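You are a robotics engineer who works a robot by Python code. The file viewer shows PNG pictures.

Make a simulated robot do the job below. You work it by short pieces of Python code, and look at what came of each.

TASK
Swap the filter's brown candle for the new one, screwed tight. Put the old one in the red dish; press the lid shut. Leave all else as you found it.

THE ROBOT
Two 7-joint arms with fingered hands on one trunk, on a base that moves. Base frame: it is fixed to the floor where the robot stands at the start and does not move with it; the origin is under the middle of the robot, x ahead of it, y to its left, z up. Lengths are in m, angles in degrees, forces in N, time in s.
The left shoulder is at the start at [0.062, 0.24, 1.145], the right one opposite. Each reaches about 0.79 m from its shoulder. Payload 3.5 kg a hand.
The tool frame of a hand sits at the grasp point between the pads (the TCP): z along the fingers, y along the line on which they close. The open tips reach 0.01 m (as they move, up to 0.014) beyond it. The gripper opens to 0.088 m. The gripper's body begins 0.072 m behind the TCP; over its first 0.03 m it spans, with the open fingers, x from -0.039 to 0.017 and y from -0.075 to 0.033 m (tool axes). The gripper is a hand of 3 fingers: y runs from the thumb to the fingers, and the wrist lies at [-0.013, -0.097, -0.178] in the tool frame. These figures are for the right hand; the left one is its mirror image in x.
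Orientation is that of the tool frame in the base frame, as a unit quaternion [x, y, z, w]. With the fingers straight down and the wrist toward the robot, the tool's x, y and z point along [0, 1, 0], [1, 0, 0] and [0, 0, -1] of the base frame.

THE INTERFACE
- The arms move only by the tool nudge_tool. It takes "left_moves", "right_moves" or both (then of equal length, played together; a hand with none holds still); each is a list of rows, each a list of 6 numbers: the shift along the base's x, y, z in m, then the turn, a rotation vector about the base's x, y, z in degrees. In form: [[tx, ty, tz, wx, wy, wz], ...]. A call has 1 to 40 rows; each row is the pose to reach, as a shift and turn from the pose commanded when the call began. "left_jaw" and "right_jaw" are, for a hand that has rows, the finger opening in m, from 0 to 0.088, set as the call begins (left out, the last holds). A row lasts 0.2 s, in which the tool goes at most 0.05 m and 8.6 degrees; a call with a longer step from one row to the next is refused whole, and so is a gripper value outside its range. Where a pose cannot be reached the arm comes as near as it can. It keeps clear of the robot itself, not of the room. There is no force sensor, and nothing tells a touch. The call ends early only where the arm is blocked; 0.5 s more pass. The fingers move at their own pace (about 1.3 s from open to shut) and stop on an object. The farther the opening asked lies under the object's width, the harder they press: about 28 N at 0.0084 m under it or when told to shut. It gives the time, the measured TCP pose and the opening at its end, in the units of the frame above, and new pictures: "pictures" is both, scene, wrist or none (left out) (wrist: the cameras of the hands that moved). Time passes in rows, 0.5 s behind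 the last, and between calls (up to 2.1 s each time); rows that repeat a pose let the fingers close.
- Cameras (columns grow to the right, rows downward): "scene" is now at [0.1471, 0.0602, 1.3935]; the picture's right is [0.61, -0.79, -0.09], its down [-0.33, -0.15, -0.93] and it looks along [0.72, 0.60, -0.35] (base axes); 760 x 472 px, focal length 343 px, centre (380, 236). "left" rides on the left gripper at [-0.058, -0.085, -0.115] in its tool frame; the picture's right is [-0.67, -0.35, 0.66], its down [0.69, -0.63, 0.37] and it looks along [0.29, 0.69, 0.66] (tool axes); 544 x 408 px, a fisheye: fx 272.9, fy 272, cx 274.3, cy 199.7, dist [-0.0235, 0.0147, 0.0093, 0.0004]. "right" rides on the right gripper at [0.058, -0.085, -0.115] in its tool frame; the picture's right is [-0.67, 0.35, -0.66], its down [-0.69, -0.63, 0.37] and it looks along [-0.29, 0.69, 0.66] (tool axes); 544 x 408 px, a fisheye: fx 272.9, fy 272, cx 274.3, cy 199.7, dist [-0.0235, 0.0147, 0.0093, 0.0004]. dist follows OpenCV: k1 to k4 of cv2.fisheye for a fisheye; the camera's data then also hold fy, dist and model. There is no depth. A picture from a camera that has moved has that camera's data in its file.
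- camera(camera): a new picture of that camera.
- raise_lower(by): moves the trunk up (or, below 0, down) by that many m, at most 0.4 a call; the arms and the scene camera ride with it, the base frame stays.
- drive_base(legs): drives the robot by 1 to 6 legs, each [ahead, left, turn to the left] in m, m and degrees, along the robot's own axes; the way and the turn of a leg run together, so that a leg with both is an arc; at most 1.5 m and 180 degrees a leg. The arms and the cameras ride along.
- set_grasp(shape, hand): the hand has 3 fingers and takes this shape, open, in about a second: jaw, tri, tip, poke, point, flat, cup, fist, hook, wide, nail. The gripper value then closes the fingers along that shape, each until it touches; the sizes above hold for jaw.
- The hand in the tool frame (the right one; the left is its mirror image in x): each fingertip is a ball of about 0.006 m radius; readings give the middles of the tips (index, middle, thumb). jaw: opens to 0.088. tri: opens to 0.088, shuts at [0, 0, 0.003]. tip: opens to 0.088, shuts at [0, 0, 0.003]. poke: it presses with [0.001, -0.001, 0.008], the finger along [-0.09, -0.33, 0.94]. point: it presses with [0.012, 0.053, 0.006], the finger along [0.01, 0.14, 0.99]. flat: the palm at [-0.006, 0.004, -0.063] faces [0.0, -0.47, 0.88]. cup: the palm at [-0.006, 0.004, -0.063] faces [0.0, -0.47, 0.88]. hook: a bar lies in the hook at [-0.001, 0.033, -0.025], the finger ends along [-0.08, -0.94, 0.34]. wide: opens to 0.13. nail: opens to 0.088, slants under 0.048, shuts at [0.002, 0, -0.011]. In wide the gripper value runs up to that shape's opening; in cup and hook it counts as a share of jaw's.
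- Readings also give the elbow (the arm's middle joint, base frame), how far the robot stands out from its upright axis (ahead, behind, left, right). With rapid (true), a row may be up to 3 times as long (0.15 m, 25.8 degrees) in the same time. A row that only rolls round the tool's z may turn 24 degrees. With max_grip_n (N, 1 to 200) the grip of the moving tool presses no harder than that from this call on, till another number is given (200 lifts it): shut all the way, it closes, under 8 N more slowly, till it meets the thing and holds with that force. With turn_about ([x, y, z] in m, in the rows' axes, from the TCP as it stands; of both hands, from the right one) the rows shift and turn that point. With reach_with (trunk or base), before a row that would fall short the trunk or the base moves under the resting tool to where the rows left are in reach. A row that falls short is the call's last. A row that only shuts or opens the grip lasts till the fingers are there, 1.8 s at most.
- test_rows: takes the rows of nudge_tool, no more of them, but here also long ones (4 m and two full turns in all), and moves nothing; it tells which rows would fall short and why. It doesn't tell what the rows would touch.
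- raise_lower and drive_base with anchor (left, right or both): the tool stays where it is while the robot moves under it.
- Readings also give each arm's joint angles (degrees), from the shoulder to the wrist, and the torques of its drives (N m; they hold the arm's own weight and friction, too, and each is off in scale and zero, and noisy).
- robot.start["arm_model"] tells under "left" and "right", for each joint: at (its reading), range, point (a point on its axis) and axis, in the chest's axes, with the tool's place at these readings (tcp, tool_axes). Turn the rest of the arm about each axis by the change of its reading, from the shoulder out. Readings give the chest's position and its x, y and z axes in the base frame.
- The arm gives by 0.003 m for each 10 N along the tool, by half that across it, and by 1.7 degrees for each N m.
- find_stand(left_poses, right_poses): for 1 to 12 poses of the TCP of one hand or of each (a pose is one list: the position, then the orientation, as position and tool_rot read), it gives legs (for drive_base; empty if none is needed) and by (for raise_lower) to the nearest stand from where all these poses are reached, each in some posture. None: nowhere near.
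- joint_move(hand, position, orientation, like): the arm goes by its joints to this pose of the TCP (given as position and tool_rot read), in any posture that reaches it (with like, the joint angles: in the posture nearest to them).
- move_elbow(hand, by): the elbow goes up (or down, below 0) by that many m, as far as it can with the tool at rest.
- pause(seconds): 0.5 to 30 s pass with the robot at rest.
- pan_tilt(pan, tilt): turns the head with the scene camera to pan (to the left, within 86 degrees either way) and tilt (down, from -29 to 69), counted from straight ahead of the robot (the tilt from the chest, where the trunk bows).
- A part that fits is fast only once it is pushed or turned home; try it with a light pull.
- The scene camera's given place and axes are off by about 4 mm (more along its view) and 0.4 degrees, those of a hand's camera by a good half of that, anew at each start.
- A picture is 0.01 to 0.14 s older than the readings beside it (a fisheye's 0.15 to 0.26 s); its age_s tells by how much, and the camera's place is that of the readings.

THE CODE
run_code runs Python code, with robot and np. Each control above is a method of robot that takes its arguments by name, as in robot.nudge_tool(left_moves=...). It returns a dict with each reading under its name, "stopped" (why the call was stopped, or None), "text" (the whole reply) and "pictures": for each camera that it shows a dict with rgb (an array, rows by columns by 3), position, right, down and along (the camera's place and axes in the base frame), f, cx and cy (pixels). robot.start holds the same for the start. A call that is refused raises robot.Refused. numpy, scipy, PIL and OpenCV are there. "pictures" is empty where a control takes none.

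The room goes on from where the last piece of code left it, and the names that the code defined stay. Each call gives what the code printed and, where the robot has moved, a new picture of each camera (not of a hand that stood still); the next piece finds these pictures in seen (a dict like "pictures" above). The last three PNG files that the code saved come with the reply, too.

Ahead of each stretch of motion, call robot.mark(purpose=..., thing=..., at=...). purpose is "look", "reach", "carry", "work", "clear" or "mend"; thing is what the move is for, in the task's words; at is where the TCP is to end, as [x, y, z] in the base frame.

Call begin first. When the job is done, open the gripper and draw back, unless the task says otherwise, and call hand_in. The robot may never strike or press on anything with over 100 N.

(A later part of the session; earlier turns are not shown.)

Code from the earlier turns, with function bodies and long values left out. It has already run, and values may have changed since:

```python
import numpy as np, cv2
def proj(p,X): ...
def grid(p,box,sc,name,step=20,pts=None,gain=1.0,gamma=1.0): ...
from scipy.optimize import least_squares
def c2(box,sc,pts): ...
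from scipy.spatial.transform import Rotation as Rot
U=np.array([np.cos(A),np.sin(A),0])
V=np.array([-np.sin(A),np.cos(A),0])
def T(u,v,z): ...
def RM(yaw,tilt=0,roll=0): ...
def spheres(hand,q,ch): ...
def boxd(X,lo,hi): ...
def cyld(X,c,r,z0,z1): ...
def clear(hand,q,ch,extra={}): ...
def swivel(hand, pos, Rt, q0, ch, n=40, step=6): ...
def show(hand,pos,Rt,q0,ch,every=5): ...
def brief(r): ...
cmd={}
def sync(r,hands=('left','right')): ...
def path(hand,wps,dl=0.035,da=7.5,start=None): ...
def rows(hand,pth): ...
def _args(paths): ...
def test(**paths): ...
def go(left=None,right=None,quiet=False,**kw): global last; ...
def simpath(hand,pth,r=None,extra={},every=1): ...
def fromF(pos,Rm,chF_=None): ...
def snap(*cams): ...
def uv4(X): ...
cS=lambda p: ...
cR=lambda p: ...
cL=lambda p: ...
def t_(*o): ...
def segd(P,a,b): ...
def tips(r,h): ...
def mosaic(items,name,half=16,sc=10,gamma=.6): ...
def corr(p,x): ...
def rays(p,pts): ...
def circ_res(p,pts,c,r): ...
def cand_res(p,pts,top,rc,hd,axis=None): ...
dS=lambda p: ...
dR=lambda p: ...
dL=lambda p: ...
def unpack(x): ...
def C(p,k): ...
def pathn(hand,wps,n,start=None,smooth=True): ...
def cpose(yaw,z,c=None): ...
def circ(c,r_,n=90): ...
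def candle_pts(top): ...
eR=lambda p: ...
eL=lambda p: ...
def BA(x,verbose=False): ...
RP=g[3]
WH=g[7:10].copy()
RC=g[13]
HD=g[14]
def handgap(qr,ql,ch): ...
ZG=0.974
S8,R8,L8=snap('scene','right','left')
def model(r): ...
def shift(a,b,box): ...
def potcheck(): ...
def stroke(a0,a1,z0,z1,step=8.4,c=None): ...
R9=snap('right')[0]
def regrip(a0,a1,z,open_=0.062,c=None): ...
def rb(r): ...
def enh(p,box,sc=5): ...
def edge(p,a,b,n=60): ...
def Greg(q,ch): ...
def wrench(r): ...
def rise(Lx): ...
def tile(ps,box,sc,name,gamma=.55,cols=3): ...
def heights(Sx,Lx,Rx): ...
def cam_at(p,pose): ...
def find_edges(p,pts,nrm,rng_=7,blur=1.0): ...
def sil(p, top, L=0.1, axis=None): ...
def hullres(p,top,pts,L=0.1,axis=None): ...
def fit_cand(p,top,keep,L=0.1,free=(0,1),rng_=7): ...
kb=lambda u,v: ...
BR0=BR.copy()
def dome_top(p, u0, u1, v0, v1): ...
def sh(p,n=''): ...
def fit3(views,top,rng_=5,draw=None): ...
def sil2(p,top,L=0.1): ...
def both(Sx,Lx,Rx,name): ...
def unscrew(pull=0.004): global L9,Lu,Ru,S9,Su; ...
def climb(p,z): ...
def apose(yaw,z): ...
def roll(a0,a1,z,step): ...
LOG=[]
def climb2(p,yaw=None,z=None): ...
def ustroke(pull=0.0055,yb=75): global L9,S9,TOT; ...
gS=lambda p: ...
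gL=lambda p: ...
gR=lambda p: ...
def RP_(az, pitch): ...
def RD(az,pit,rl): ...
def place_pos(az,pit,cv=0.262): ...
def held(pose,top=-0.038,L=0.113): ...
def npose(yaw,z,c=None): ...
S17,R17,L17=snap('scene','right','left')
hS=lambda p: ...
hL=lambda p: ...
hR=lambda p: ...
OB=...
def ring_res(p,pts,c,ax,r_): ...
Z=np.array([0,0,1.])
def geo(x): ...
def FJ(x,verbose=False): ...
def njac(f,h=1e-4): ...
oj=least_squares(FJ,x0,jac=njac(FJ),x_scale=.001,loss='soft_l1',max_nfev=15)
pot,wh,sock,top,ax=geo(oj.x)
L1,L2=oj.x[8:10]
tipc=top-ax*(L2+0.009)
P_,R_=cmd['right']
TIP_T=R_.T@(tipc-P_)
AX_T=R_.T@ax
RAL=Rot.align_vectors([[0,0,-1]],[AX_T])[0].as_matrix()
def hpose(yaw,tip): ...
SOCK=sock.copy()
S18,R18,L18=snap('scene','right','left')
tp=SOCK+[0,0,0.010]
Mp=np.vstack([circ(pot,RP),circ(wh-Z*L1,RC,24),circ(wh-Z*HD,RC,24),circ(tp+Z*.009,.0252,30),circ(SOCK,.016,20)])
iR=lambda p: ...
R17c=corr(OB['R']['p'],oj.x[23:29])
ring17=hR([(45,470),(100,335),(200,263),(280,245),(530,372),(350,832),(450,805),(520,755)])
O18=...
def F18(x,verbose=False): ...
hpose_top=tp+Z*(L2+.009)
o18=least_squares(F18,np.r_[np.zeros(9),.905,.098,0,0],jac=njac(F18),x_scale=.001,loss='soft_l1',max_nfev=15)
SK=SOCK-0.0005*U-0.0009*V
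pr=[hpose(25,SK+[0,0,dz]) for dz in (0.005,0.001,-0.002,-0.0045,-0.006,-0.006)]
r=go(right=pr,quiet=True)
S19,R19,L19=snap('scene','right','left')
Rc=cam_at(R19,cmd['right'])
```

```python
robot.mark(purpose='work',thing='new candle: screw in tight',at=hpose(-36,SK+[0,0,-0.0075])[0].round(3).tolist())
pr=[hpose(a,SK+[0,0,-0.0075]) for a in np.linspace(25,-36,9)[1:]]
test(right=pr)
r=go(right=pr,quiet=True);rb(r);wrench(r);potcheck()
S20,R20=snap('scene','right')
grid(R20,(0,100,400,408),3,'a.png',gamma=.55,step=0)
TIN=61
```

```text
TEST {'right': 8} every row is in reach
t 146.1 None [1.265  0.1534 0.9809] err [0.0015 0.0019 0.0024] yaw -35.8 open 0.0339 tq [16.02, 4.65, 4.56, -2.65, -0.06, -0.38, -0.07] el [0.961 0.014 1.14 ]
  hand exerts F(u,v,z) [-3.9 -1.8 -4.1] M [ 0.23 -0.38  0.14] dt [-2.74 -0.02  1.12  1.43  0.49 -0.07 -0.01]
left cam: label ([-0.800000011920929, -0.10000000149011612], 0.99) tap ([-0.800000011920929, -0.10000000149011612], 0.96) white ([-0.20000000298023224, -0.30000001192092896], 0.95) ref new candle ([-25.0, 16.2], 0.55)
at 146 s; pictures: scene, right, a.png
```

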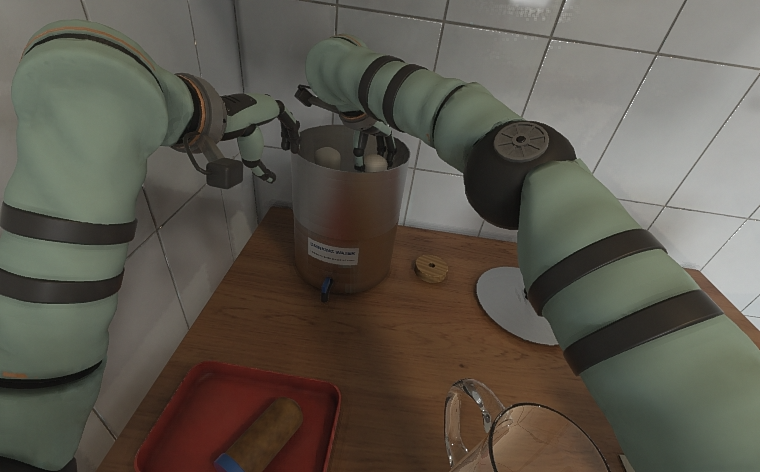

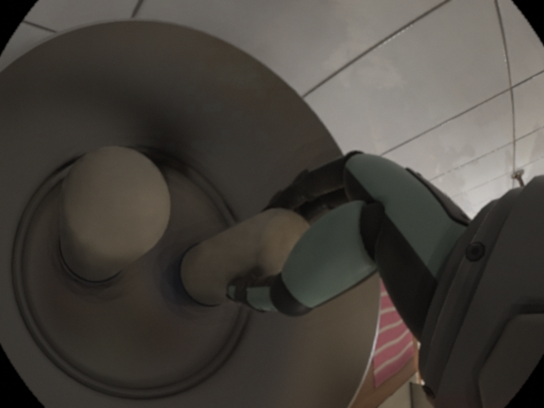

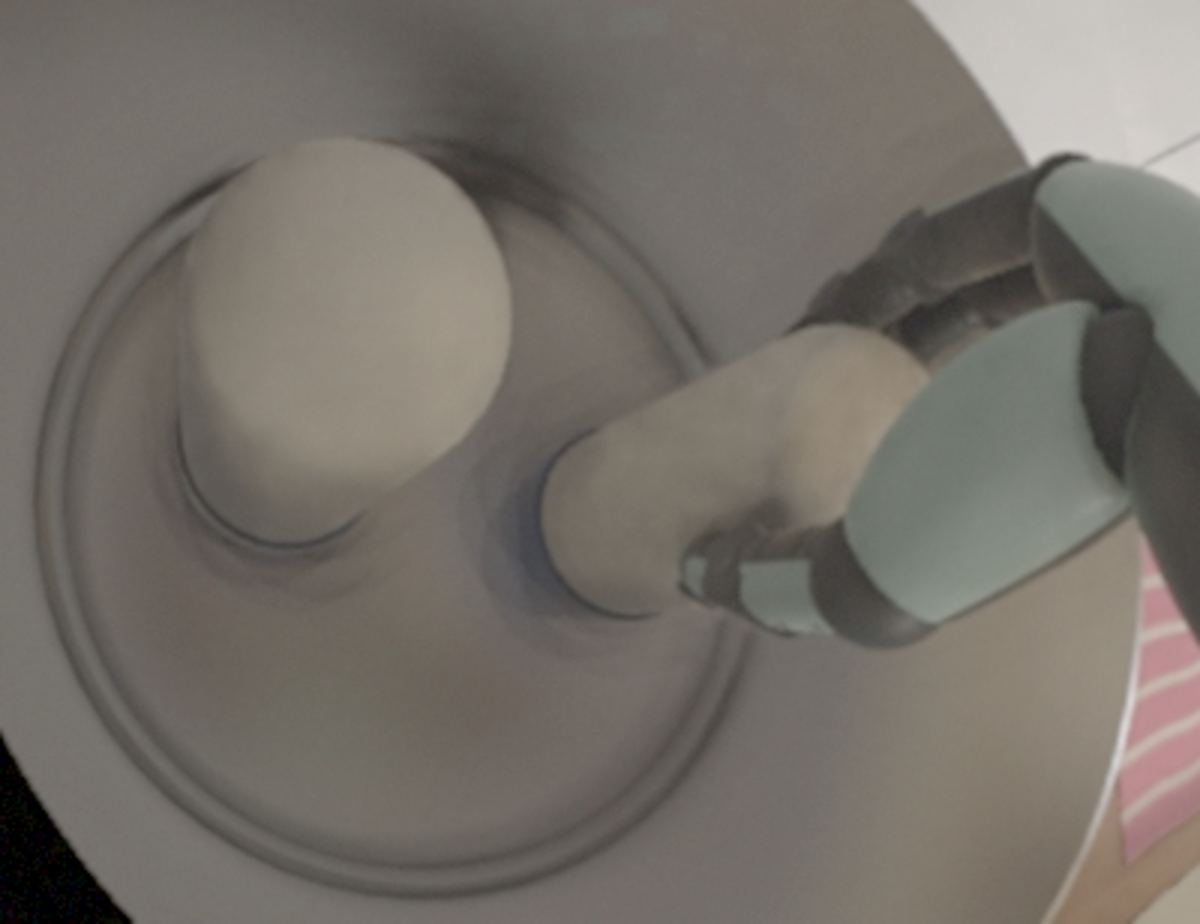

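```python
AX=T(1.2622,0.1495,1.008);ZC=0.975;YA,YB=-37,76
pr=[cmd['right'],apose(-36,0.9775)]+roll(-36,YB,0.9775,19)+[apose(YB,ZC)]
test(right=pr)
r=go(right=pr,right_jaw=0.062,quiet=True);rb(r)
Su,Ru,Lu=snap('scene','right','left');sh(Su,'open');rise(Lu)
Rc=cam_at(Ru,cmd['right'])
grid(Ru,(100,80,400,380),3.5,'a.png',gamma=.6,step=0,pts=sil(Rc,AX+[0,0,.005])[0])
grid(Su,(290,100,420,190),8,'b.png',gamma=.7,step=0)
```

```text
TEST {'right': 9} every row is in reach
t 149.8 None [1.2614 0.1498 0.9745] err [-0.0008  0.0003 -0.0005] yaw 76.4 open 0.063 tq [17.09, 5.4, 5.73, -0.36, 0.2, -0.07, -0.12] el [ 0.99  -0.069  1.102]
open brown [375.6  155.57] white [326.03 145.98] rise mm -1.0
brown rise px 1.9
at 150 s; pictures: scene, right, a.png, b.png
```

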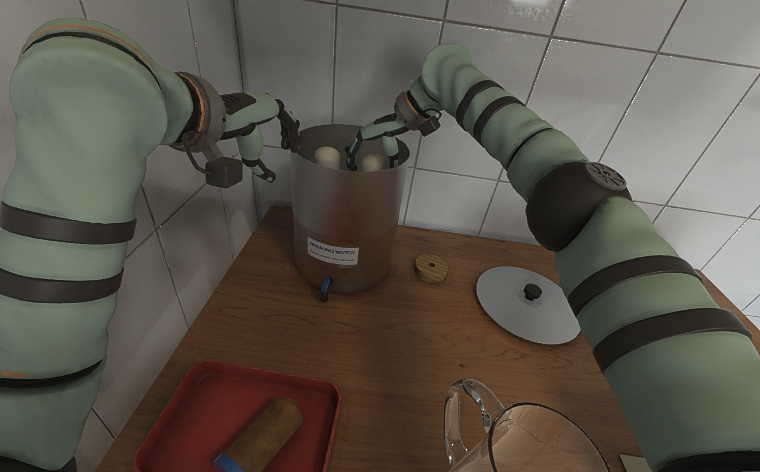

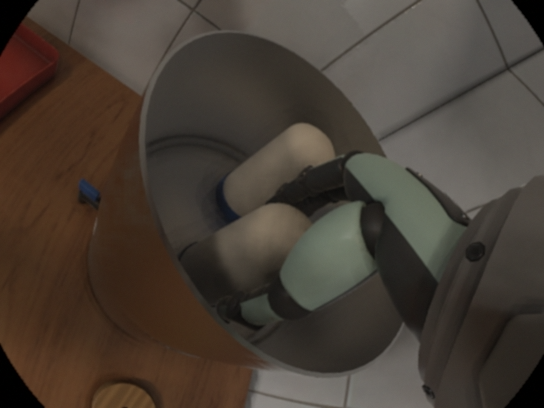

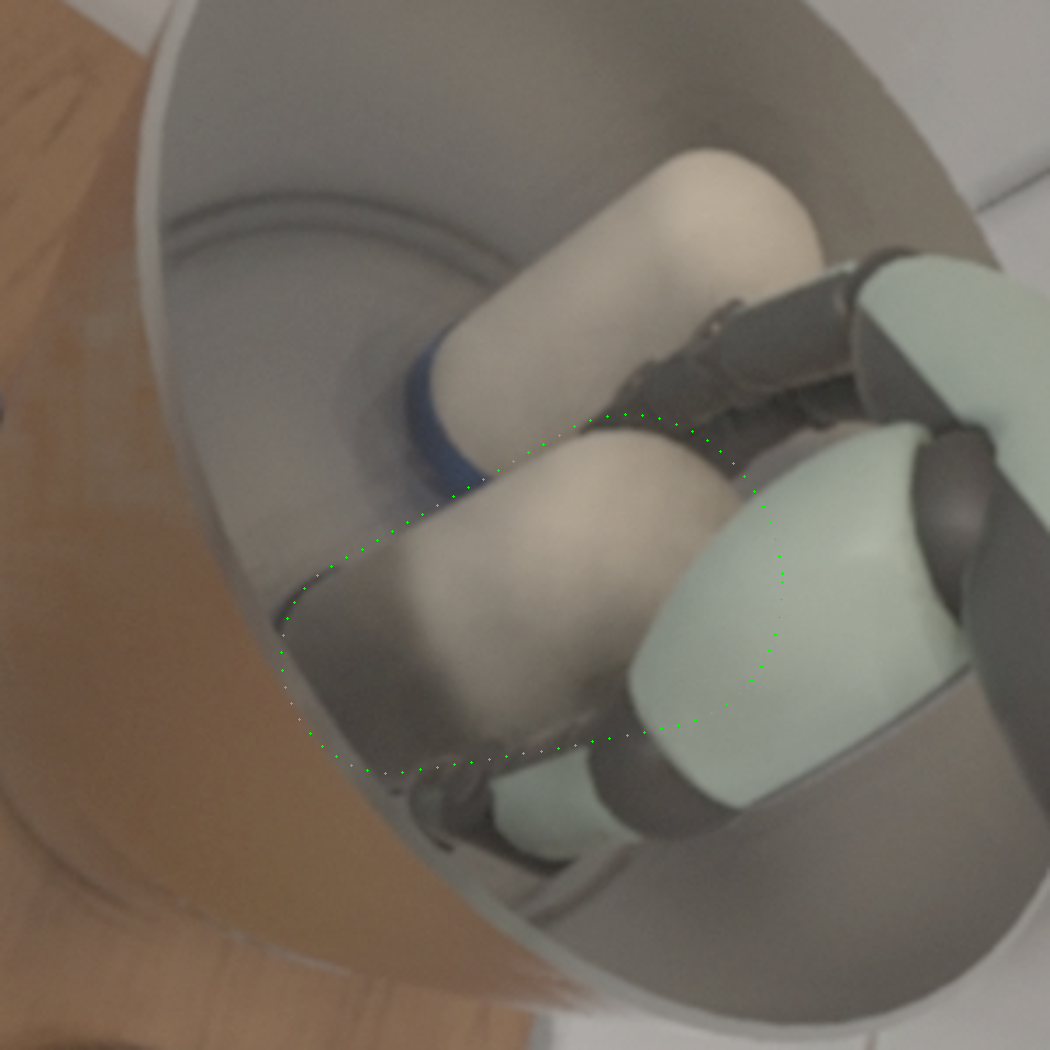

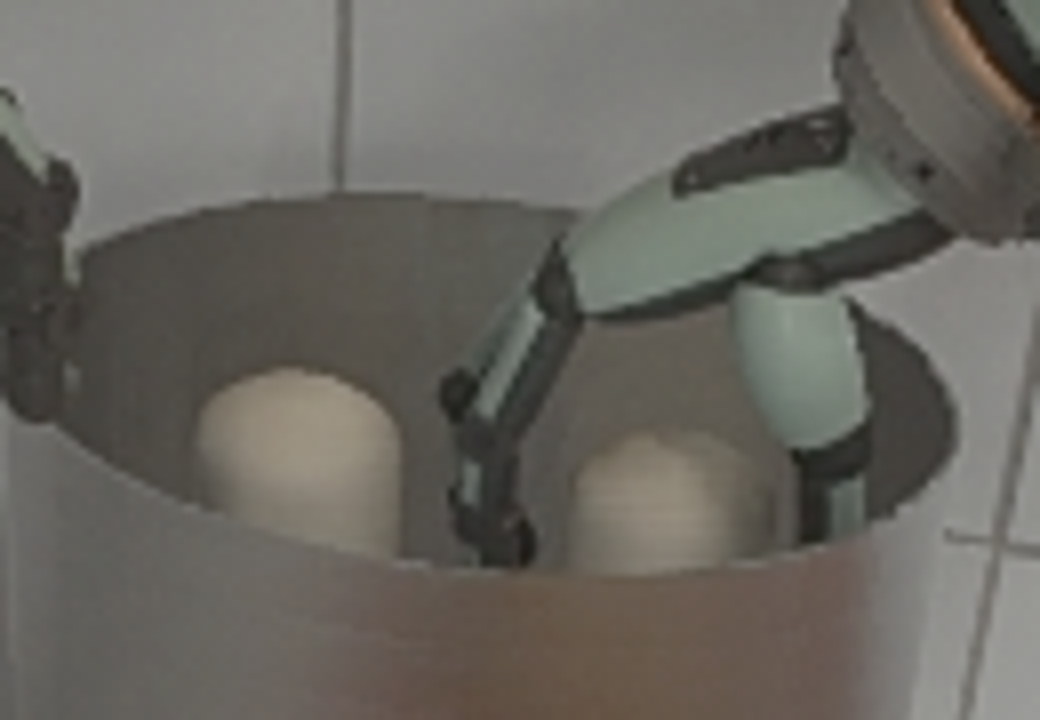

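```python
def climb3(p,pose,guess=0.003,draw=None):
    pc=cam_at(p,pose)
    kw=lambda u,v:(u>90 and v<155) or (u>140 and 175<v<240) or (u>110 and 235<v<258)
    kd=lambda u,v:(v<232 and 225<u<262) or (v<222 and 262<=u<304)
    kf=lambda u,v:(u<192 and 250<v<292)
    tw=wh.copy();tb=np.r_[AX[:2],BR0[2]+guess]
    for it in range(2):
        w,n=sil2(pc,tw);m=np.array([kw(*x) for x in w]);ew,st=find_edges(p,w[m],n[m],6 if it==0 else 3)
        w,n=sil2(pc,tb);m=np.array([kd(*x) or kf(*x) for x in w]);eb,st=find_edges(p,w[m],n[m],6 if it==0 else 3)
        def mk(x):
            a=WH+[x[0],x[1],0];d=Rot.from_euler('z',x[2]*10).as_matrix()@(BR0-WH);return a,a+d+[0,0,x[3]]
        def f(x):
            a,b=mk(x);return np.r_[hullres(pc,a,ew),hullres(pc,b,eb)]
        o=least_squares(f,np.zeros(4),x_scale=.001,loss='soft_l1',f_scale=.5,jac=njac(f,3e-4));tw,tb=mk(o.x)
    if draw: grid(p,(40,120,330,330),3.5,draw,gamma=.55,step=0,pts=np.vstack([ew,eb]))
    return 'height mm',float((o.x[3]*1000-.46).round(2)),'pot turn',float(np.degrees(o.x[2]*10).round(1)),'res',float(np.median(np.abs(o.fun)).round(2)),uv4(tb-AX)[:2]
print('61',climb3(R20,hpose(-36,SK+[0,0,-0.0055])))
def potshift():
    Lx=snap('left')[0];ref=np.array(shift(L8,Lx,(385,85,420,125))[0]);a=np.array(shift(L8,Lx,(380,245,450,322))[0])-ref;b=np.array(shift(L8,Lx,(432,300,468,335))[0])-ref
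    return np.round(np.r_[a,b],1)
def tq7(r): return r['right_joint torques'][6]
def cw(parts=1,press=0.004,step=15):
    global TIN
    edges=np.linspace(YB,YA,parts+1);z=ZC-press
    for k in range(parts):
        pre=[cmd['right'],apose(YB,z)] if k==0 else []
        r=go(right=pre+roll(edges[k],edges[k+1],z,step),right_jaw=0.0 if k==0 else None,quiet=True) if k==0 else go(right=roll(edges[k],edges[k+1],z,step),quiet=True)
        TIN+=edges[k]-edges[k+1];ps=potshift();print('turned',round(TIN),'j7',tq7(r),'pot px',ps);rb(r);wrench(r)
        if r['stopped'] or tq7(r)>0.2 or np.abs(ps).max()>3: print('HALT');return r,False
    Rx=snap('right')[0];LOG.append((TIN,Rx));print(climb3(Rx,apose(YA,ZC-0.001),draw='a.png'))
    return r,True
r,ok=cw(2)
```

```text
61 ('height mm', 6.25, 'pot turn', -2.2, 'res', 0.28, array([-0.0021, -0.0003]))
turned 118 j7 -0.07 pot px [ 0.4 -0.3 -0.7  0.3]
t 152.3 None [1.2614 0.152  0.9711] err [-0.0008  0.0025  0.0001] yaw 19.6 open 0.0343 tq [13.92, 3.85, 6.42, -1.27, 0.27, -0.71, -0.07] el [ 0.982 -0.116  1.144]
  hand exerts F(u,v,z) [-7.  -3.8 -3.4] M [ 0.14 -0.2  -0.13] dt [-2.97  0.07 -0.96  1.54  0.67 -0.83  0.  ]
turned 174 j7 -0.27 pot px [ 0.2  0.2 -0.3  0.8]
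t 153.7 None [1.2635 0.1481 0.9713] err [ 0.0013 -0.0014  0.0003] yaw -36.9 open 0.0346 tq [17.64, 1.91, 6.41, -1.1, 1.14, -0.21, -0.27] el [ 0.969 -0.01   1.144]
  hand exerts F(u,v,z) [-11.5   0.   -2. ] M [ 0.38 -0.37  0.27] dt [-0.84 -2.54  2.16  2.93  1.68  0.14 -0.2 ]
('height mm', 6.51, 'pot turn', -3.6, 'res', 0.41, array([-0.0019, -0.001 ]))
at 154 s; pictures: scene, right, a.png
```

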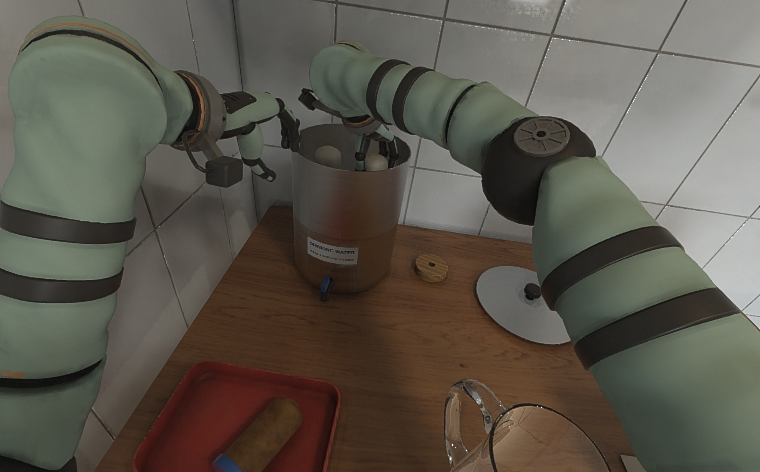

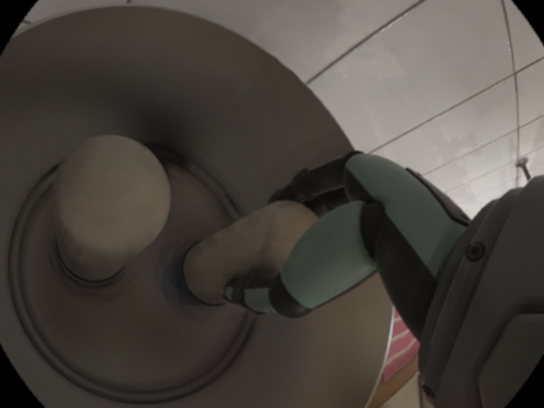

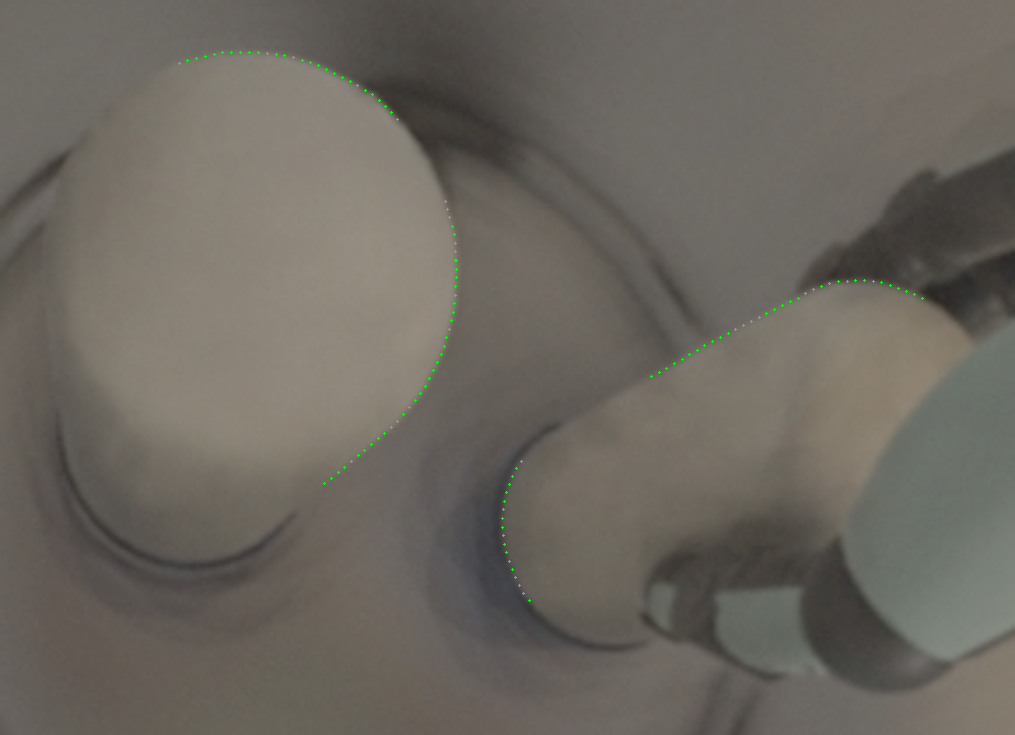

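```python
AX=AX+0.0012*U-0.0006*V
OPEN=[(61,Su,Ru,Lu)]
def hscene(p):
    b=dome_top(p,366,378,147,161);w=dome_top(p,320,335,138,152);return round((9.1-(b[1]-w[1]))*2.0,1)
def hright(p):
    a=edge(p,(292,197),(283,215));f=edge(p,(176,243),(186,251));w=edge(p,(322,122),(310,138));wf=edge(p,(216,193),(230,191))
    return np.round([a,f,w,wf],2)
def back():
    Rm=cmd['right'][1];ya=np.degrees(np.arctan2(Rm[:,1]@V,Rm[:,1]@U))
    r=go(right=[apose(ya,ZC)]*2+roll(ya,YB,ZC,19),right_jaw=0.062,quiet=True)
    Su,Ru,Lu=snap('scene','right','left');OPEN.append((TIN,Su,Ru,Lu))
    print('open at',round(TIN),r['stopped'],r['right_opening'],'scene',hscene(Su),'right',hright(Ru));rise(Lu);return r
print(hscene(Su),hright(Ru))
for k in range(3):
    r=back();r,ok=cw(1,press=0.003)
    if not ok:break
```

```text
1.6 [8.37 8.99 7.77 7.1 ]
open at 174 None 0.0633 scene 1.7 right [9.01 6.42 8.89 4.69]
brown rise px 1.08
turned 287 j7 0.07 pot px [-0.3  0.8 -0.6  1.1]
t 159.1 None [1.2618 0.1458 0.9734] err [-0.0016 -0.0031  0.0014] yaw -36.8 open 0.0325 tq [18.54, -1.07, 7.38, -1.38, 1.49, 0.89, 0.07] el [ 0.967 -0.009  1.145]
  hand exerts F(u,v,z) [-7.   7.9 -2. ] M [ 0.04 -0.01 -0.22] dt [ 0.11 -5.42  3.2   2.87  2.03  1.23  0.14]
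('height mm', 4.34, 'pot turn', -4.2, 'res', 0.45, array([-0.0022,  0.0031]))
open at 287 None 0.0623 scene 1.8 right [8.46 7.61 7.74 6.67]
brown rise px 1.79
turned 400 j7 0.09 pot px [-0.3  0.9 -0.5  1.1]
t 164.5 None [1.262  0.1464 0.9719] err [-0.0014 -0.0025 -0.0001] yaw -37.2 open 0.0338 tq [18.15, 0.43, 7.29, -2.06, 0.71, 0.62, 0.09] el [ 0.969 -0.004  1.148]
  hand exerts F(u,v,z) [-4.9  6.3 -1.9] M [-0.04 -0.28 -0.13] dt [-0.32 -3.95  3.27  2.34  1.25  0.96  0.16]
('height mm', 4.64, 'pot turn', -3.4, 'res', 0.28, array([-0.0011,  0.0023]))
open at 400 None 0.0626 scene -0.6 right [8.44 7.5  7.75 7.59]
brown rise px 1.06
turned 513 j7 -0.04 pot px [ 0.   0.4 -0.7  0.6]
t 170.8 None [1.2618 0.1474 0.9739] err [-0.0016 -0.0015  0.0019] yaw -36.8 open 0.0335 tq [14.69, 0.84, 5.46, -1.58, 0.82, 0.29, -0.04] el [ 0.969 -0.008  1.145]
  hand exerts F(u,v,z) [-3.4  4.1 -6.9] M [-0.19 -0.1  -0.2 ] dt [-3.76 -3.59  1.17  2.38  1.36  0.63  0.03]
('height mm', 4.29, 'pot turn', -4.1, 'res', 0.27, array([-0.0012,  0.0022]))
at 171 s; pictures: scene, a.png
```

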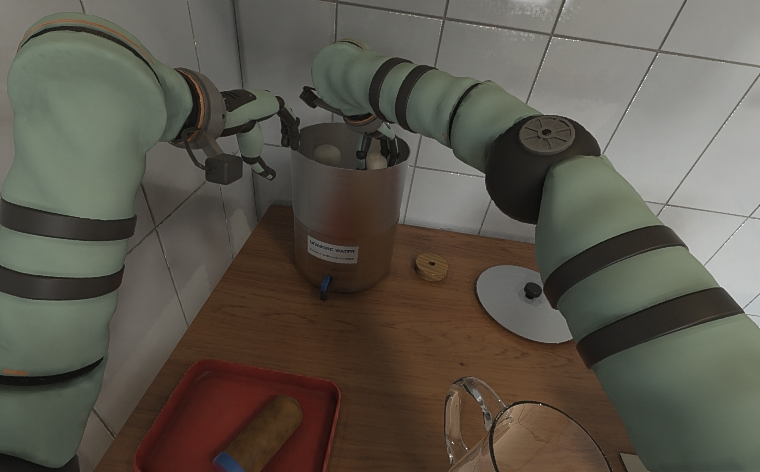

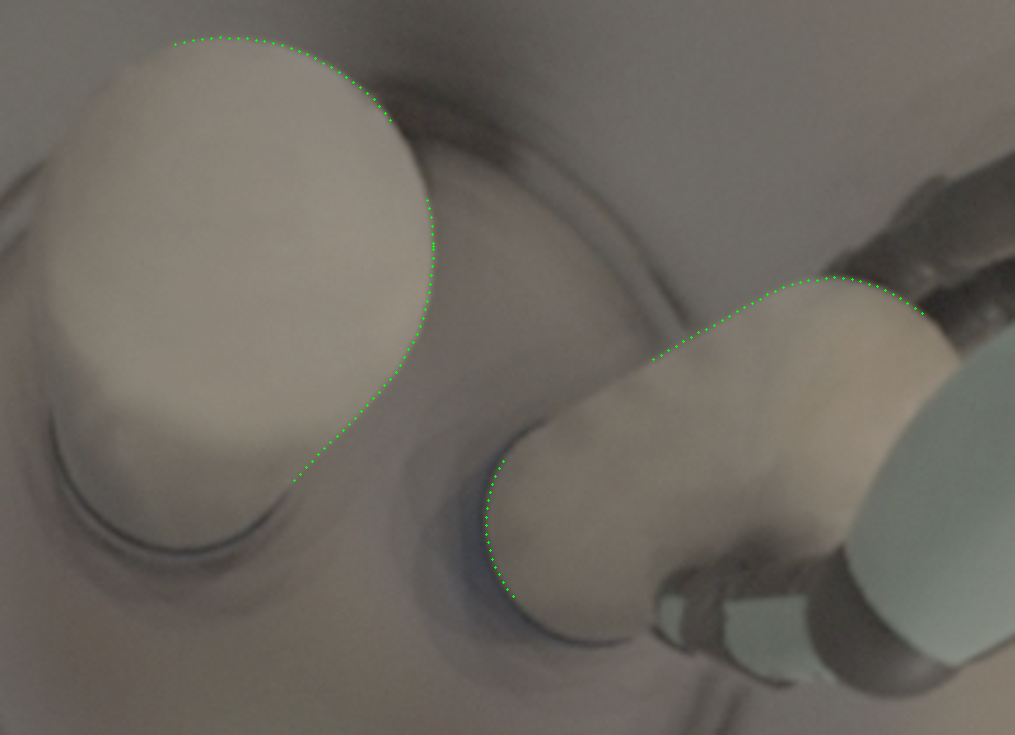

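```python
def climb4(p,pose,draw=None):
    pc=cam_at(p,pose)
    kw=lambda u,v:(v<150 and u>270) or (232<u<=270 and v<170) or (u<232 and 178<v<208)
    kd=lambda u,v:(v<212 and 268<u<306) or (198<u<225 and v<250)
    tw=wh.copy();tb=np.r_[AX[:2],BR0[2]+0.002]
    for it in range(3):
        w,n=sil2(pc,tw,L1);m=np.array([kw(*x) for x in w]);ew,st=find_edges(p,w[m],n[m],6 if it==0 else 2.5)
        w,n=sil2(pc,tb,L1);m=np.array([kd(*x) for x in w]);eb,st=find_edges(p,w[m],n[m],6 if it==0 else 2.5)
        def mk(x):
            a=WH+[x[0],x[1],0];d=Rot.from_euler('z',x[2]*10).as_matrix()@(BR0-WH);return a,a+d+[0,0,x[3]]
        def f(x):
            a,b=mk(x);return np.r_[hullres(pc,a,ew,L1),hullres(pc,b,eb,L1)]
        o=least_squares(f,np.zeros(4),x_scale=.001,loss='soft_l1',f_scale=.5,jac=njac(f,3e-4));tw,tb=mk(o.x)
    if draw: grid(p,(160,100,360,320),4,draw,gamma=.55,step=0,pts=np.vstack([ew,eb]))
    return 'height mm',float((o.x[3]*1000).round(2)),'pot turn',float(np.degrees(o.x[2]*10).round(1)),'res',float(np.median(np.abs(o.fun)).round(2)),uv4(tb-AX)[:2]
for t_i,Sx,Rx,Lx in OPEN: print(t_i,climb4(Rx,apose(YB,ZC),'a.png'))
print('old, start of unscrewing (110)',climb4(R9,cpose(76,ZG+0.001,BR0)))
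tile([x[1] for x in OPEN],(305,130,400,180),7,'b.png',cols=2,gamma=.7)
```

```text
61 ('height mm', 6.41, 'pot turn', -2.0, 'res', 0.19, array([-0.0019, -0.0049]))
174.0 ('height mm', 7.19, 'pot turn', -2.5, 'res', 0.21, array([-0.0049, -0.0067]))
287.0 ('height mm', 6.28, 'pot turn', -2.3, 'res', 0.17, array([-0.003 , -0.0051]))
400.0 ('height mm', 5.48, 'pot turn', -2.9, 'res', 0.17, array([-0.0028, -0.0045]))
old, start of unscrewing (110) ('height mm', 3.07, 'pot turn', -0.6, 'res', 0.19, array([-0.0027, -0.0042]))
at 171 s; pictures: a.png, b.png
```

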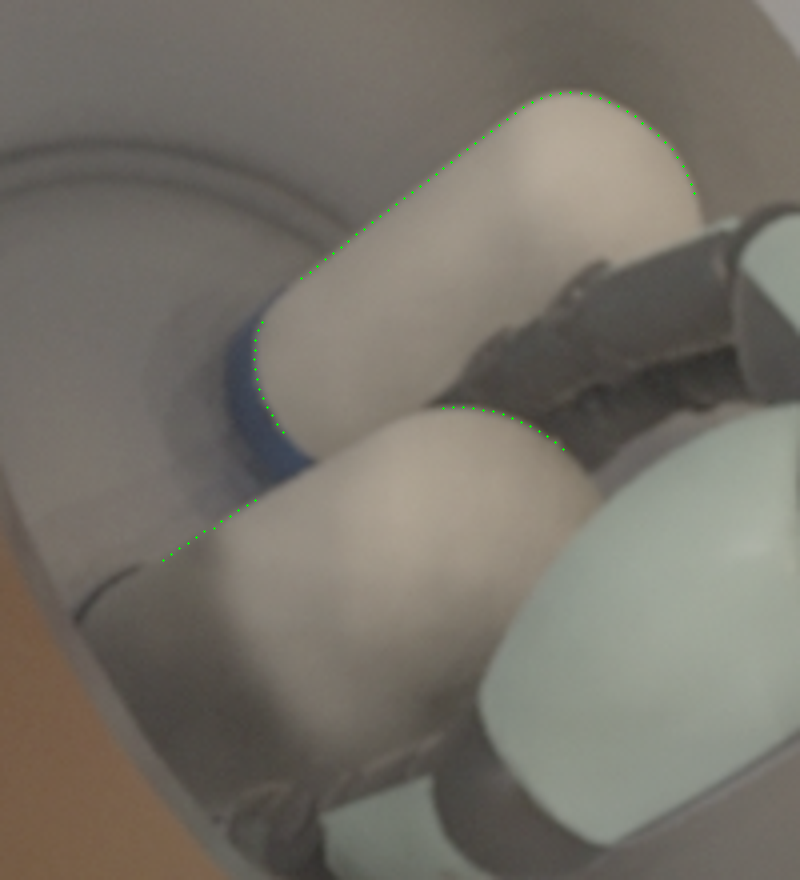

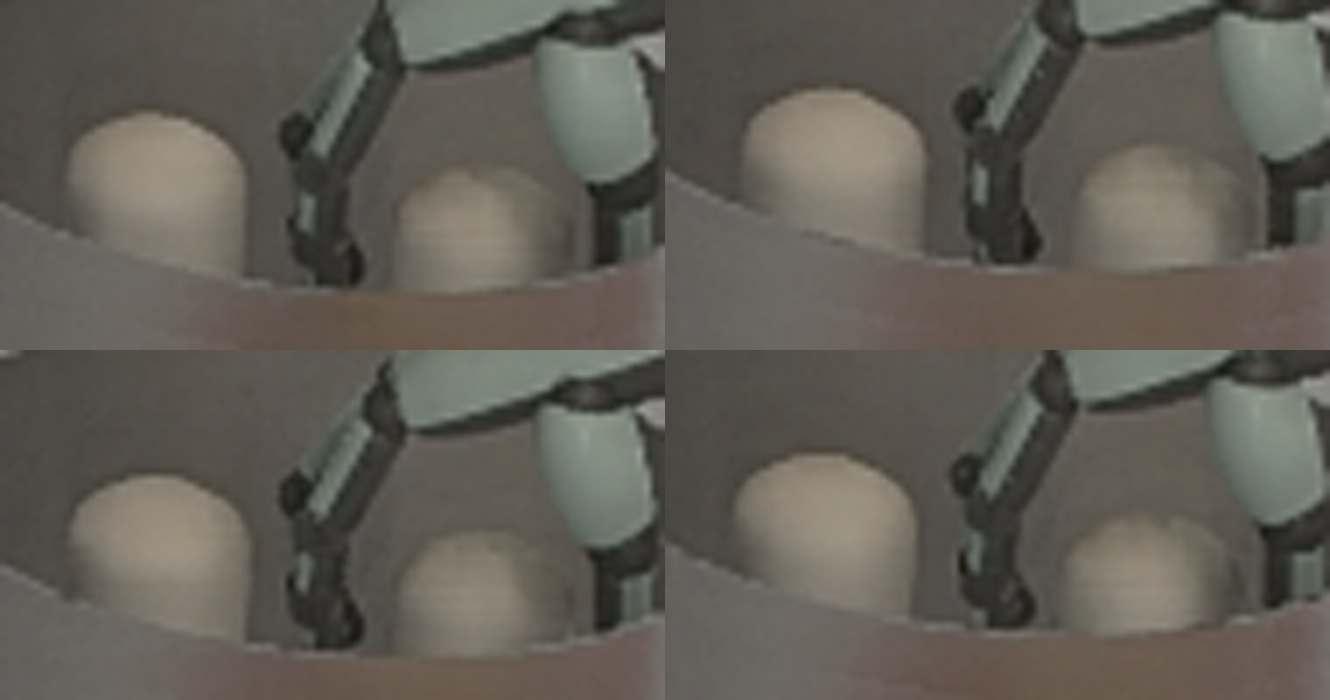

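```python
def back():
    Rm=cmd['right'][1];ya=np.degrees(np.arctan2(Rm[:,1]@V,Rm[:,1]@U))
    r=go(right=[apose(ya,ZC)]*2+roll(ya,YB,ZC,19),right_jaw=0.062,quiet=True)
    Su,Ru,Lu=snap('scene','right','left');OPEN.append((TIN,Su,Ru,Lu));c=climb4(Ru,apose(YB,ZC))
    print('open at',round(TIN),r['stopped'],r['right_opening'],'height',round(c[1]-2.6,2),c[2:]);return c[1]-2.6
ZC=0.974
for k in range(3):
    h_=back();r,ok=cw(1 if h_>1.2 else 2,press=0.004)
    if not ok:break
```

```text
open at 513 None 0.062 height 2.76 ('pot turn', -1.4, 'res', 0.15, array([-0.0038, -0.0042]))
turned 626 j7 0.05 pot px [-0.2  0.7 -0.6  1. ]
t 176.1 None [1.2617 0.1451 0.9703] err [-0.0017 -0.0038  0.0003] yaw -36.6 open 0.0325 tq [17.36, -0.82, 7.33, -1.68, 1.12, 0.86, 0.05] el [ 0.97  -0.007  1.142]
  hand exerts F(u,v,z) [-3.2  8.5 -3.1] M [-0.22  0.19 -0.31] dt [-1.11 -5.25  3.05  2.29  1.66  1.2   0.12]
('height mm', 4.77, 'pot turn', -4.4, 'res', 0.26, array([-0.0012,  0.003 ]))
open at 626 None 0.0636 height 2.26 ('pot turn', -2.6, 'res', 0.15, array([-0.0024, -0.0039]))
turned 739 j7 0.05 pot px [ 0.1  0.7 -0.6  1. ]
t 181.6 None [1.2625 0.1479 0.9705] err [-0.0009 -0.001   0.0005] yaw -36.9 open 0.0336 tq [16.05, 1.96, 5.75, -2.58, 0.44, 0.12, 0.05] el [ 0.964 -0.008  1.143]
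  hand exerts F(u,v,z) [-2.7  3.4 -4.1] M [-0.13 -0.04 -0.26] dt [-2.48 -2.52  1.68  1.61  0.98  0.46  0.12]
('height mm', 4.16, 'pot turn', -4.2, 'res', 0.25, array([-0.0006,  0.0014]))
open at 739 None 0.0624 height 2.38 ('pot turn', -2.8, 'res', 0.15, array([-0.0038, -0.0043]))
turned 852 j7 0.05 pot px [-0.4  0.6 -0.5  0.9]
t 187.3 None [1.2627 0.1472 0.9705] err [-0.0007 -0.0017  0.0005] yaw -37.0 open 0.0332 tq [15.63, 1.42, 5.79, -2.72, 0.38, 0.47, 0.05] el [ 0.967 -0.003  1.141]
  hand exerts F(u,v,z) [-0.   5.1 -5.1] M [-0.21  0.03 -0.22] dt [-2.89 -3.    1.84  1.6   0.92  0.81  0.12]
('height mm', 2.94, 'pot turn', -3.5, 'res', 0.3, array([-0.0009,  0.0021]))
at 187 s; pictures: scene, a.png
```

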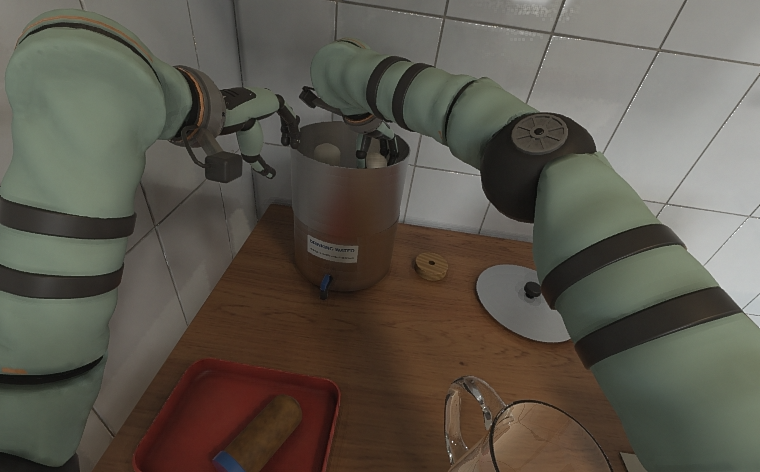

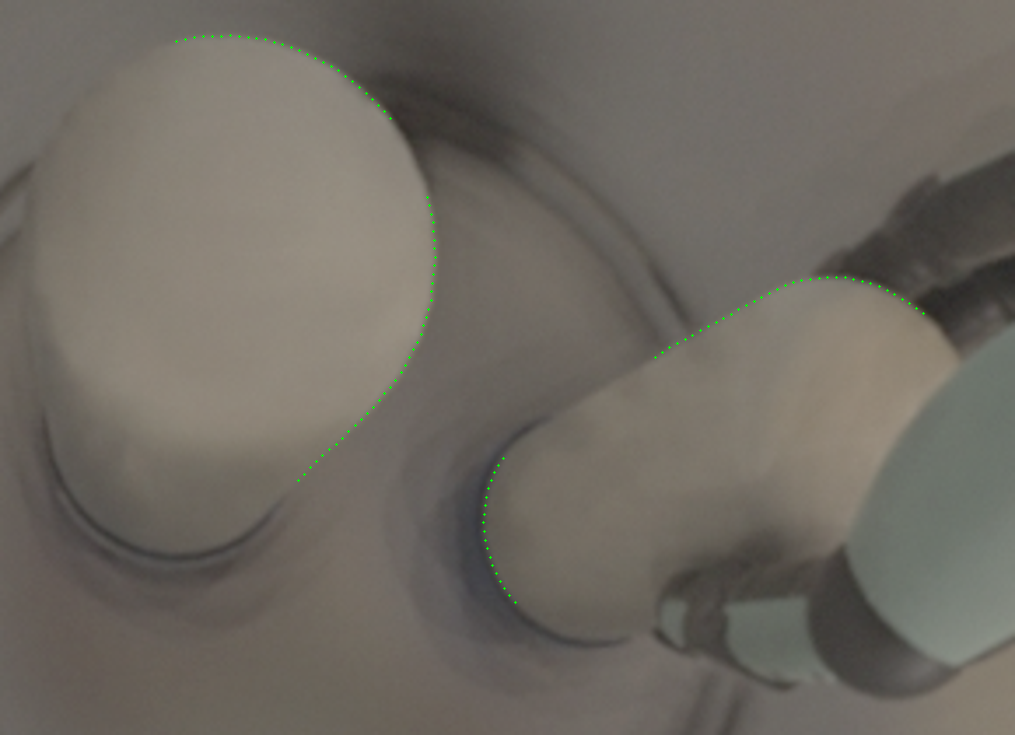

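```python
for k in range(2):
    h_=back();r,ok=cw(2,press=0.005)
    if not ok:break
```

```text
open at 852 None 0.0604 height 0.81 ('pot turn', -2.7, 'res', 0.13, array([-0.003 , -0.0036]))
turned 908 j7 -0.14 pot px [ 0.4  0.  -1.   0.8]
t 191.7 None [1.2642 0.1483 0.9694] err [ 0.0008 -0.0006  0.0004] yaw 19.6 open 0.0342 tq [15.04, 2.27, 7.26, -1.14, 0.43, -0.22, -0.14] el [ 0.983 -0.117  1.138]
  hand exerts F(u,v,z) [-4.4 -0.  -2.3] M [-0.13  0.2   0.02] dt [-1.86 -1.61 -0.17  1.5   0.84 -0.33 -0.07]
turned 965 j7 0.02 pot px [ 0.1 -0.2 -0.6  0.7]
t 193.0 None [1.2617 0.1467 0.9688] err [-0.0017 -0.0022 -0.0002] yaw -36.8 open 0.0337 tq [17.88, 2.29, 6.41, -2.67, 0.21, 0.31, 0.02] el [ 0.969 -0.008  1.141]
  hand exerts F(u,v,z) [-1.6  3.8 -1.3] M [ 0.02  0.01 -0.08] dt [-0.6  -2.21  2.06  1.13  0.75  0.66  0.09]
('height mm', 4.91, 'pot turn', -4.0, 'res', 0.34, array([-0.0005,  0.0021]))
open at 965 None 0.063 height 0.65 ('pot turn', -2.6, 'res', 0.21, array([-0.0012, -0.0032]))
turned 1022 j7 0.06 pot px [ 0.2  0.5 -1.   0.8]
t 197.9 None [1.2638 0.1489 0.9715] err [0.0004 0.     0.0025] yaw 19.7 open 0.034 tq [12.82, 2.56, 6.05, -1.1, 0.19, -0.07, 0.06] el [ 0.982 -0.115  1.142]
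  hand exerts F(u,v,z) [-3.3 -0.2 -6.7] M [ 0.24 -0.33 -0.15] dt [-4.08 -1.2  -1.3   1.68  0.59 -0.19  0.13]
turned 1078 j7 -0.09 pot px [ 0.1 -0.1 -0.6  0.7]
t 199.3 None [1.2624 0.1481 0.9711] err [-0.001  -0.0008  0.0021] yaw -37.0 open 0.0336 tq [15.24, 2.81, 5.36, -1.77, 0.8, 0.14, -0.09] el [ 0.968 -0.008  1.141]
  hand exerts F(u,v,z) [-5.2  0.2 -5.8] M [ 0.4  -0.23  0.16] dt [-3.25 -1.66  1.15  2.23  1.34  0.48 -0.02]
('height mm', 2.04, 'pot turn', -3.2, 'res', 0.35, array([-0.0003,  0.0013]))
at 199 s; pictures: scene, a.png
```

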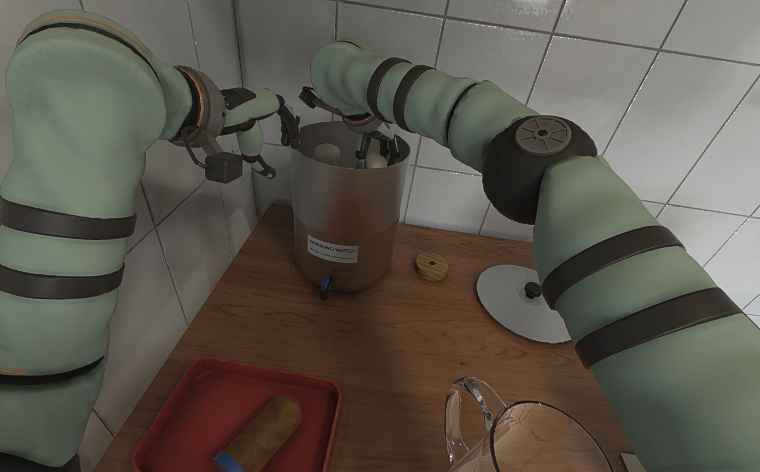

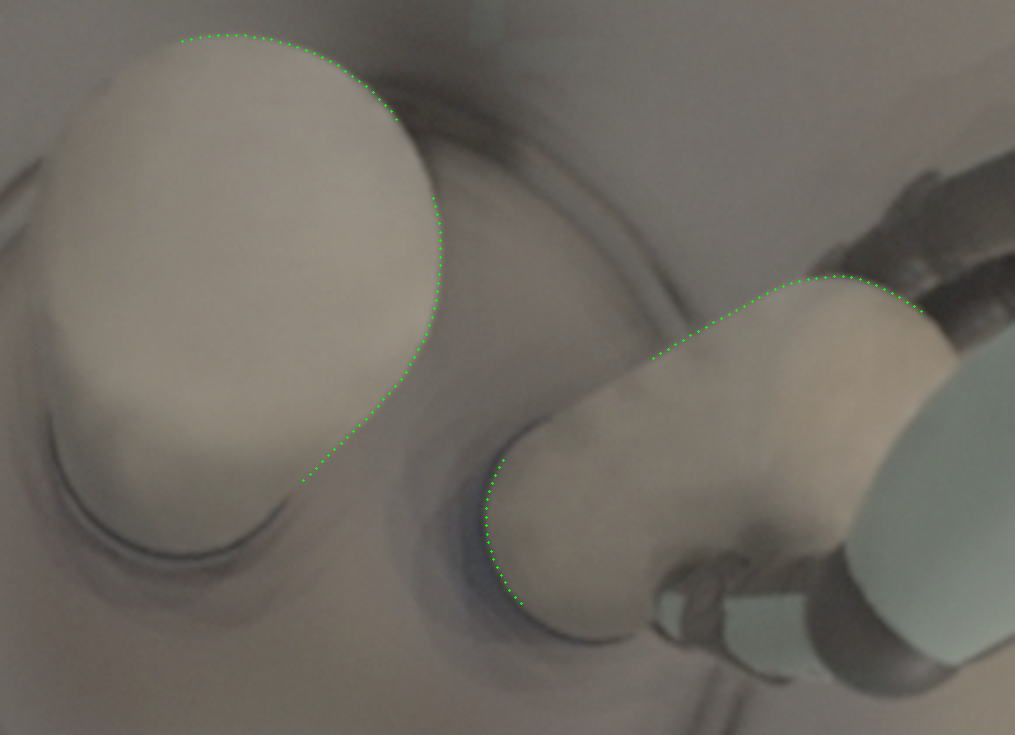

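```python
for k in range(2):
    h_=back();r,ok=cw(3,press=0.007,step=13)
    if not ok:break
```

```text
open at 1078 None 0.0627 height -0.45 ('pot turn', -2.5, 'res', 0.17, array([-0.0025, -0.0029]))
turned 1116 j7 -0.05 pot px [-0.1  0.2 -1.2  0.7]
t 204.0 None [1.2633 0.1491 0.9711] err [-0.0001  0.0002  0.0041] yaw 38.6 open 0.034 tq [9.31, 1.9, 3.71, 0.95, 0.71, -0.79, -0.05] el [ 0.989 -0.123  1.124]
  hand exerts F(u,v,z) [ -7.1  -1.9 -12.8] M [ 0.46 -0.27  0.01] dt [-7.75 -2.53 -3.73  2.84  0.93 -1.1   0.02]
turned 1153 j7 0.03 pot px [ 0.5  0.  -1.1  0.8]
t 205.2 None [1.2633 0.1472 0.9709] err [-0.0001 -0.0017  0.0039] yaw 0.7 open 0.0345 tq [11.69, 0.09, 5.73, 0.73, 1.21, 0.28, 0.03] el [ 0.977 -0.091  1.152]
  hand exerts F(u,v,z) [ -8.    1.6 -10.5] M [ 0.31 -0.61 -0.04] dt [-5.53 -3.6  -1.03  4.12  1.71  0.36  0.1 ]
turned 1191 j7 0.1 pot px [ 0.1  0.  -0.5  0.8]
t 206.3 None [1.2626 0.1503 0.9701] err [-0.0008  0.0014  0.0031] yaw -36.4 open 0.0339 tq [13.95, 2.9, 5.18, -0.78, 1.11, -0.04, 0.1] el [ 0.968 -0.004  1.142]
  hand exerts F(u,v,z) [-9.6 -1.5 -8.2] M [ 0.54 -0.74  0.03] dt [-4.55 -1.58  1.01  3.31  1.65  0.3   0.17]
('height mm', 2.16, 'pot turn', -4.5, 'res', 0.4, array([-0.0014,  0.001 ]))
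open at 1191 None 0.0623 height -0.21 ('pot turn', -2.9, 'res', 0.2, array([-0.0028, -0.0044]))
turned 1229 j7 0.46 pot px [ 0.  -0.4 -1.1  0.5]
t 210.8 None [1.2608 0.1505 0.9698] err [-0.0026  0.0016  0.0028] yaw 39.9 open 0.03 tq [11.59, 6.75, 4.18, -3.7, -0.7, -0.81, 0.46] el [ 0.986 -0.127  1.123]
  hand exerts F(u,v,z) [ 1.3 -4.9 -6.5] M [ 0.12  0.25 -0.74] dt [-5.35  2.47 -3.34 -1.63 -0.49 -1.13  0.53]
HALT
at 211 s; pictures: scene, right, a.png
```

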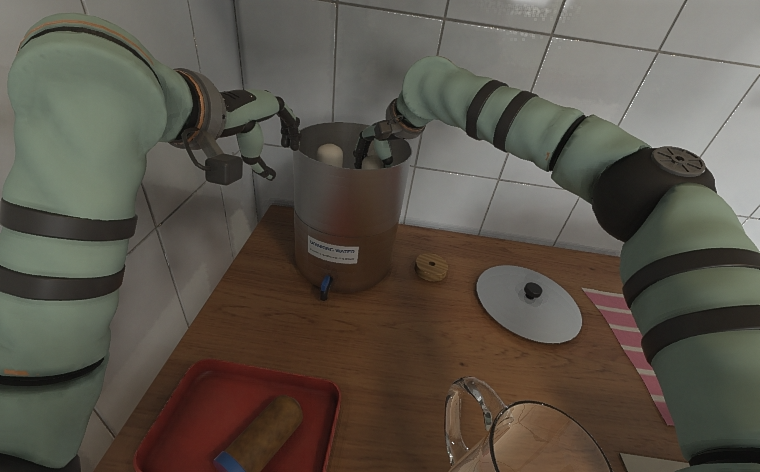

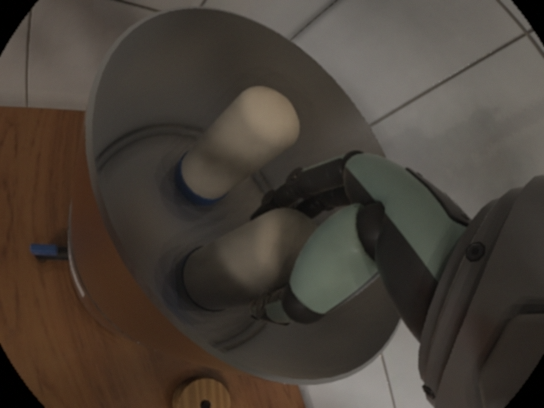

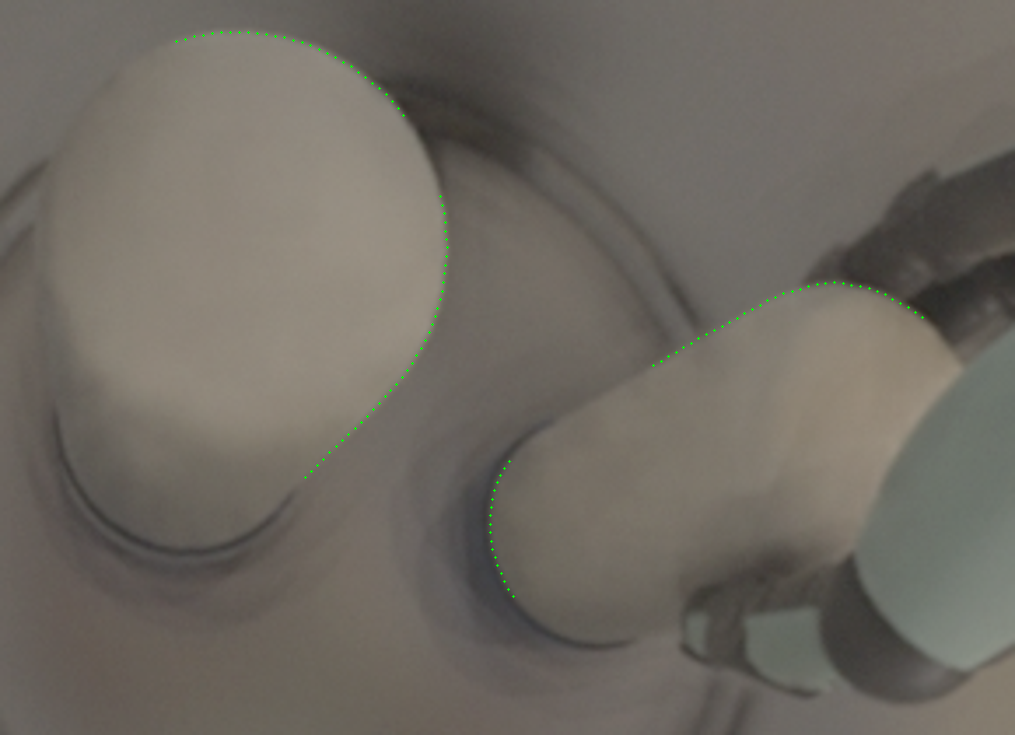

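```python
print(r['right_fingertips'])
S21,R21,L21=snap('scene','right','left')
Rc=C(R21,'r')
tw,e,res=fit_cand(Rc,wh+0.002*U-0.003*V,lambda u,v:v<165 and u>225,rng_=10);print('white',uv4(tw),'was',uv4(wh),res)
grid(R21,(60,40,420,380),3,'a.png',gamma=.6,step=0,pts=np.vstack([e,proj(Rc,circ(pot,RP))]))
tile([S17,S21],(280,110,420,310),4.5,'b.png',cols=2,gamma=.7)
```

```text
[[0.0071, 0.0213, 0.0034], [-0.0087, 0.0235, 0.0034], [-0.0165, -0.0266, -0.0003]]
white [1.2765 0.2301 1.0086] was [1.2746 0.2364 1.0086] 0.4878549544381543
at 211 s; pictures: a.png, b.png
```

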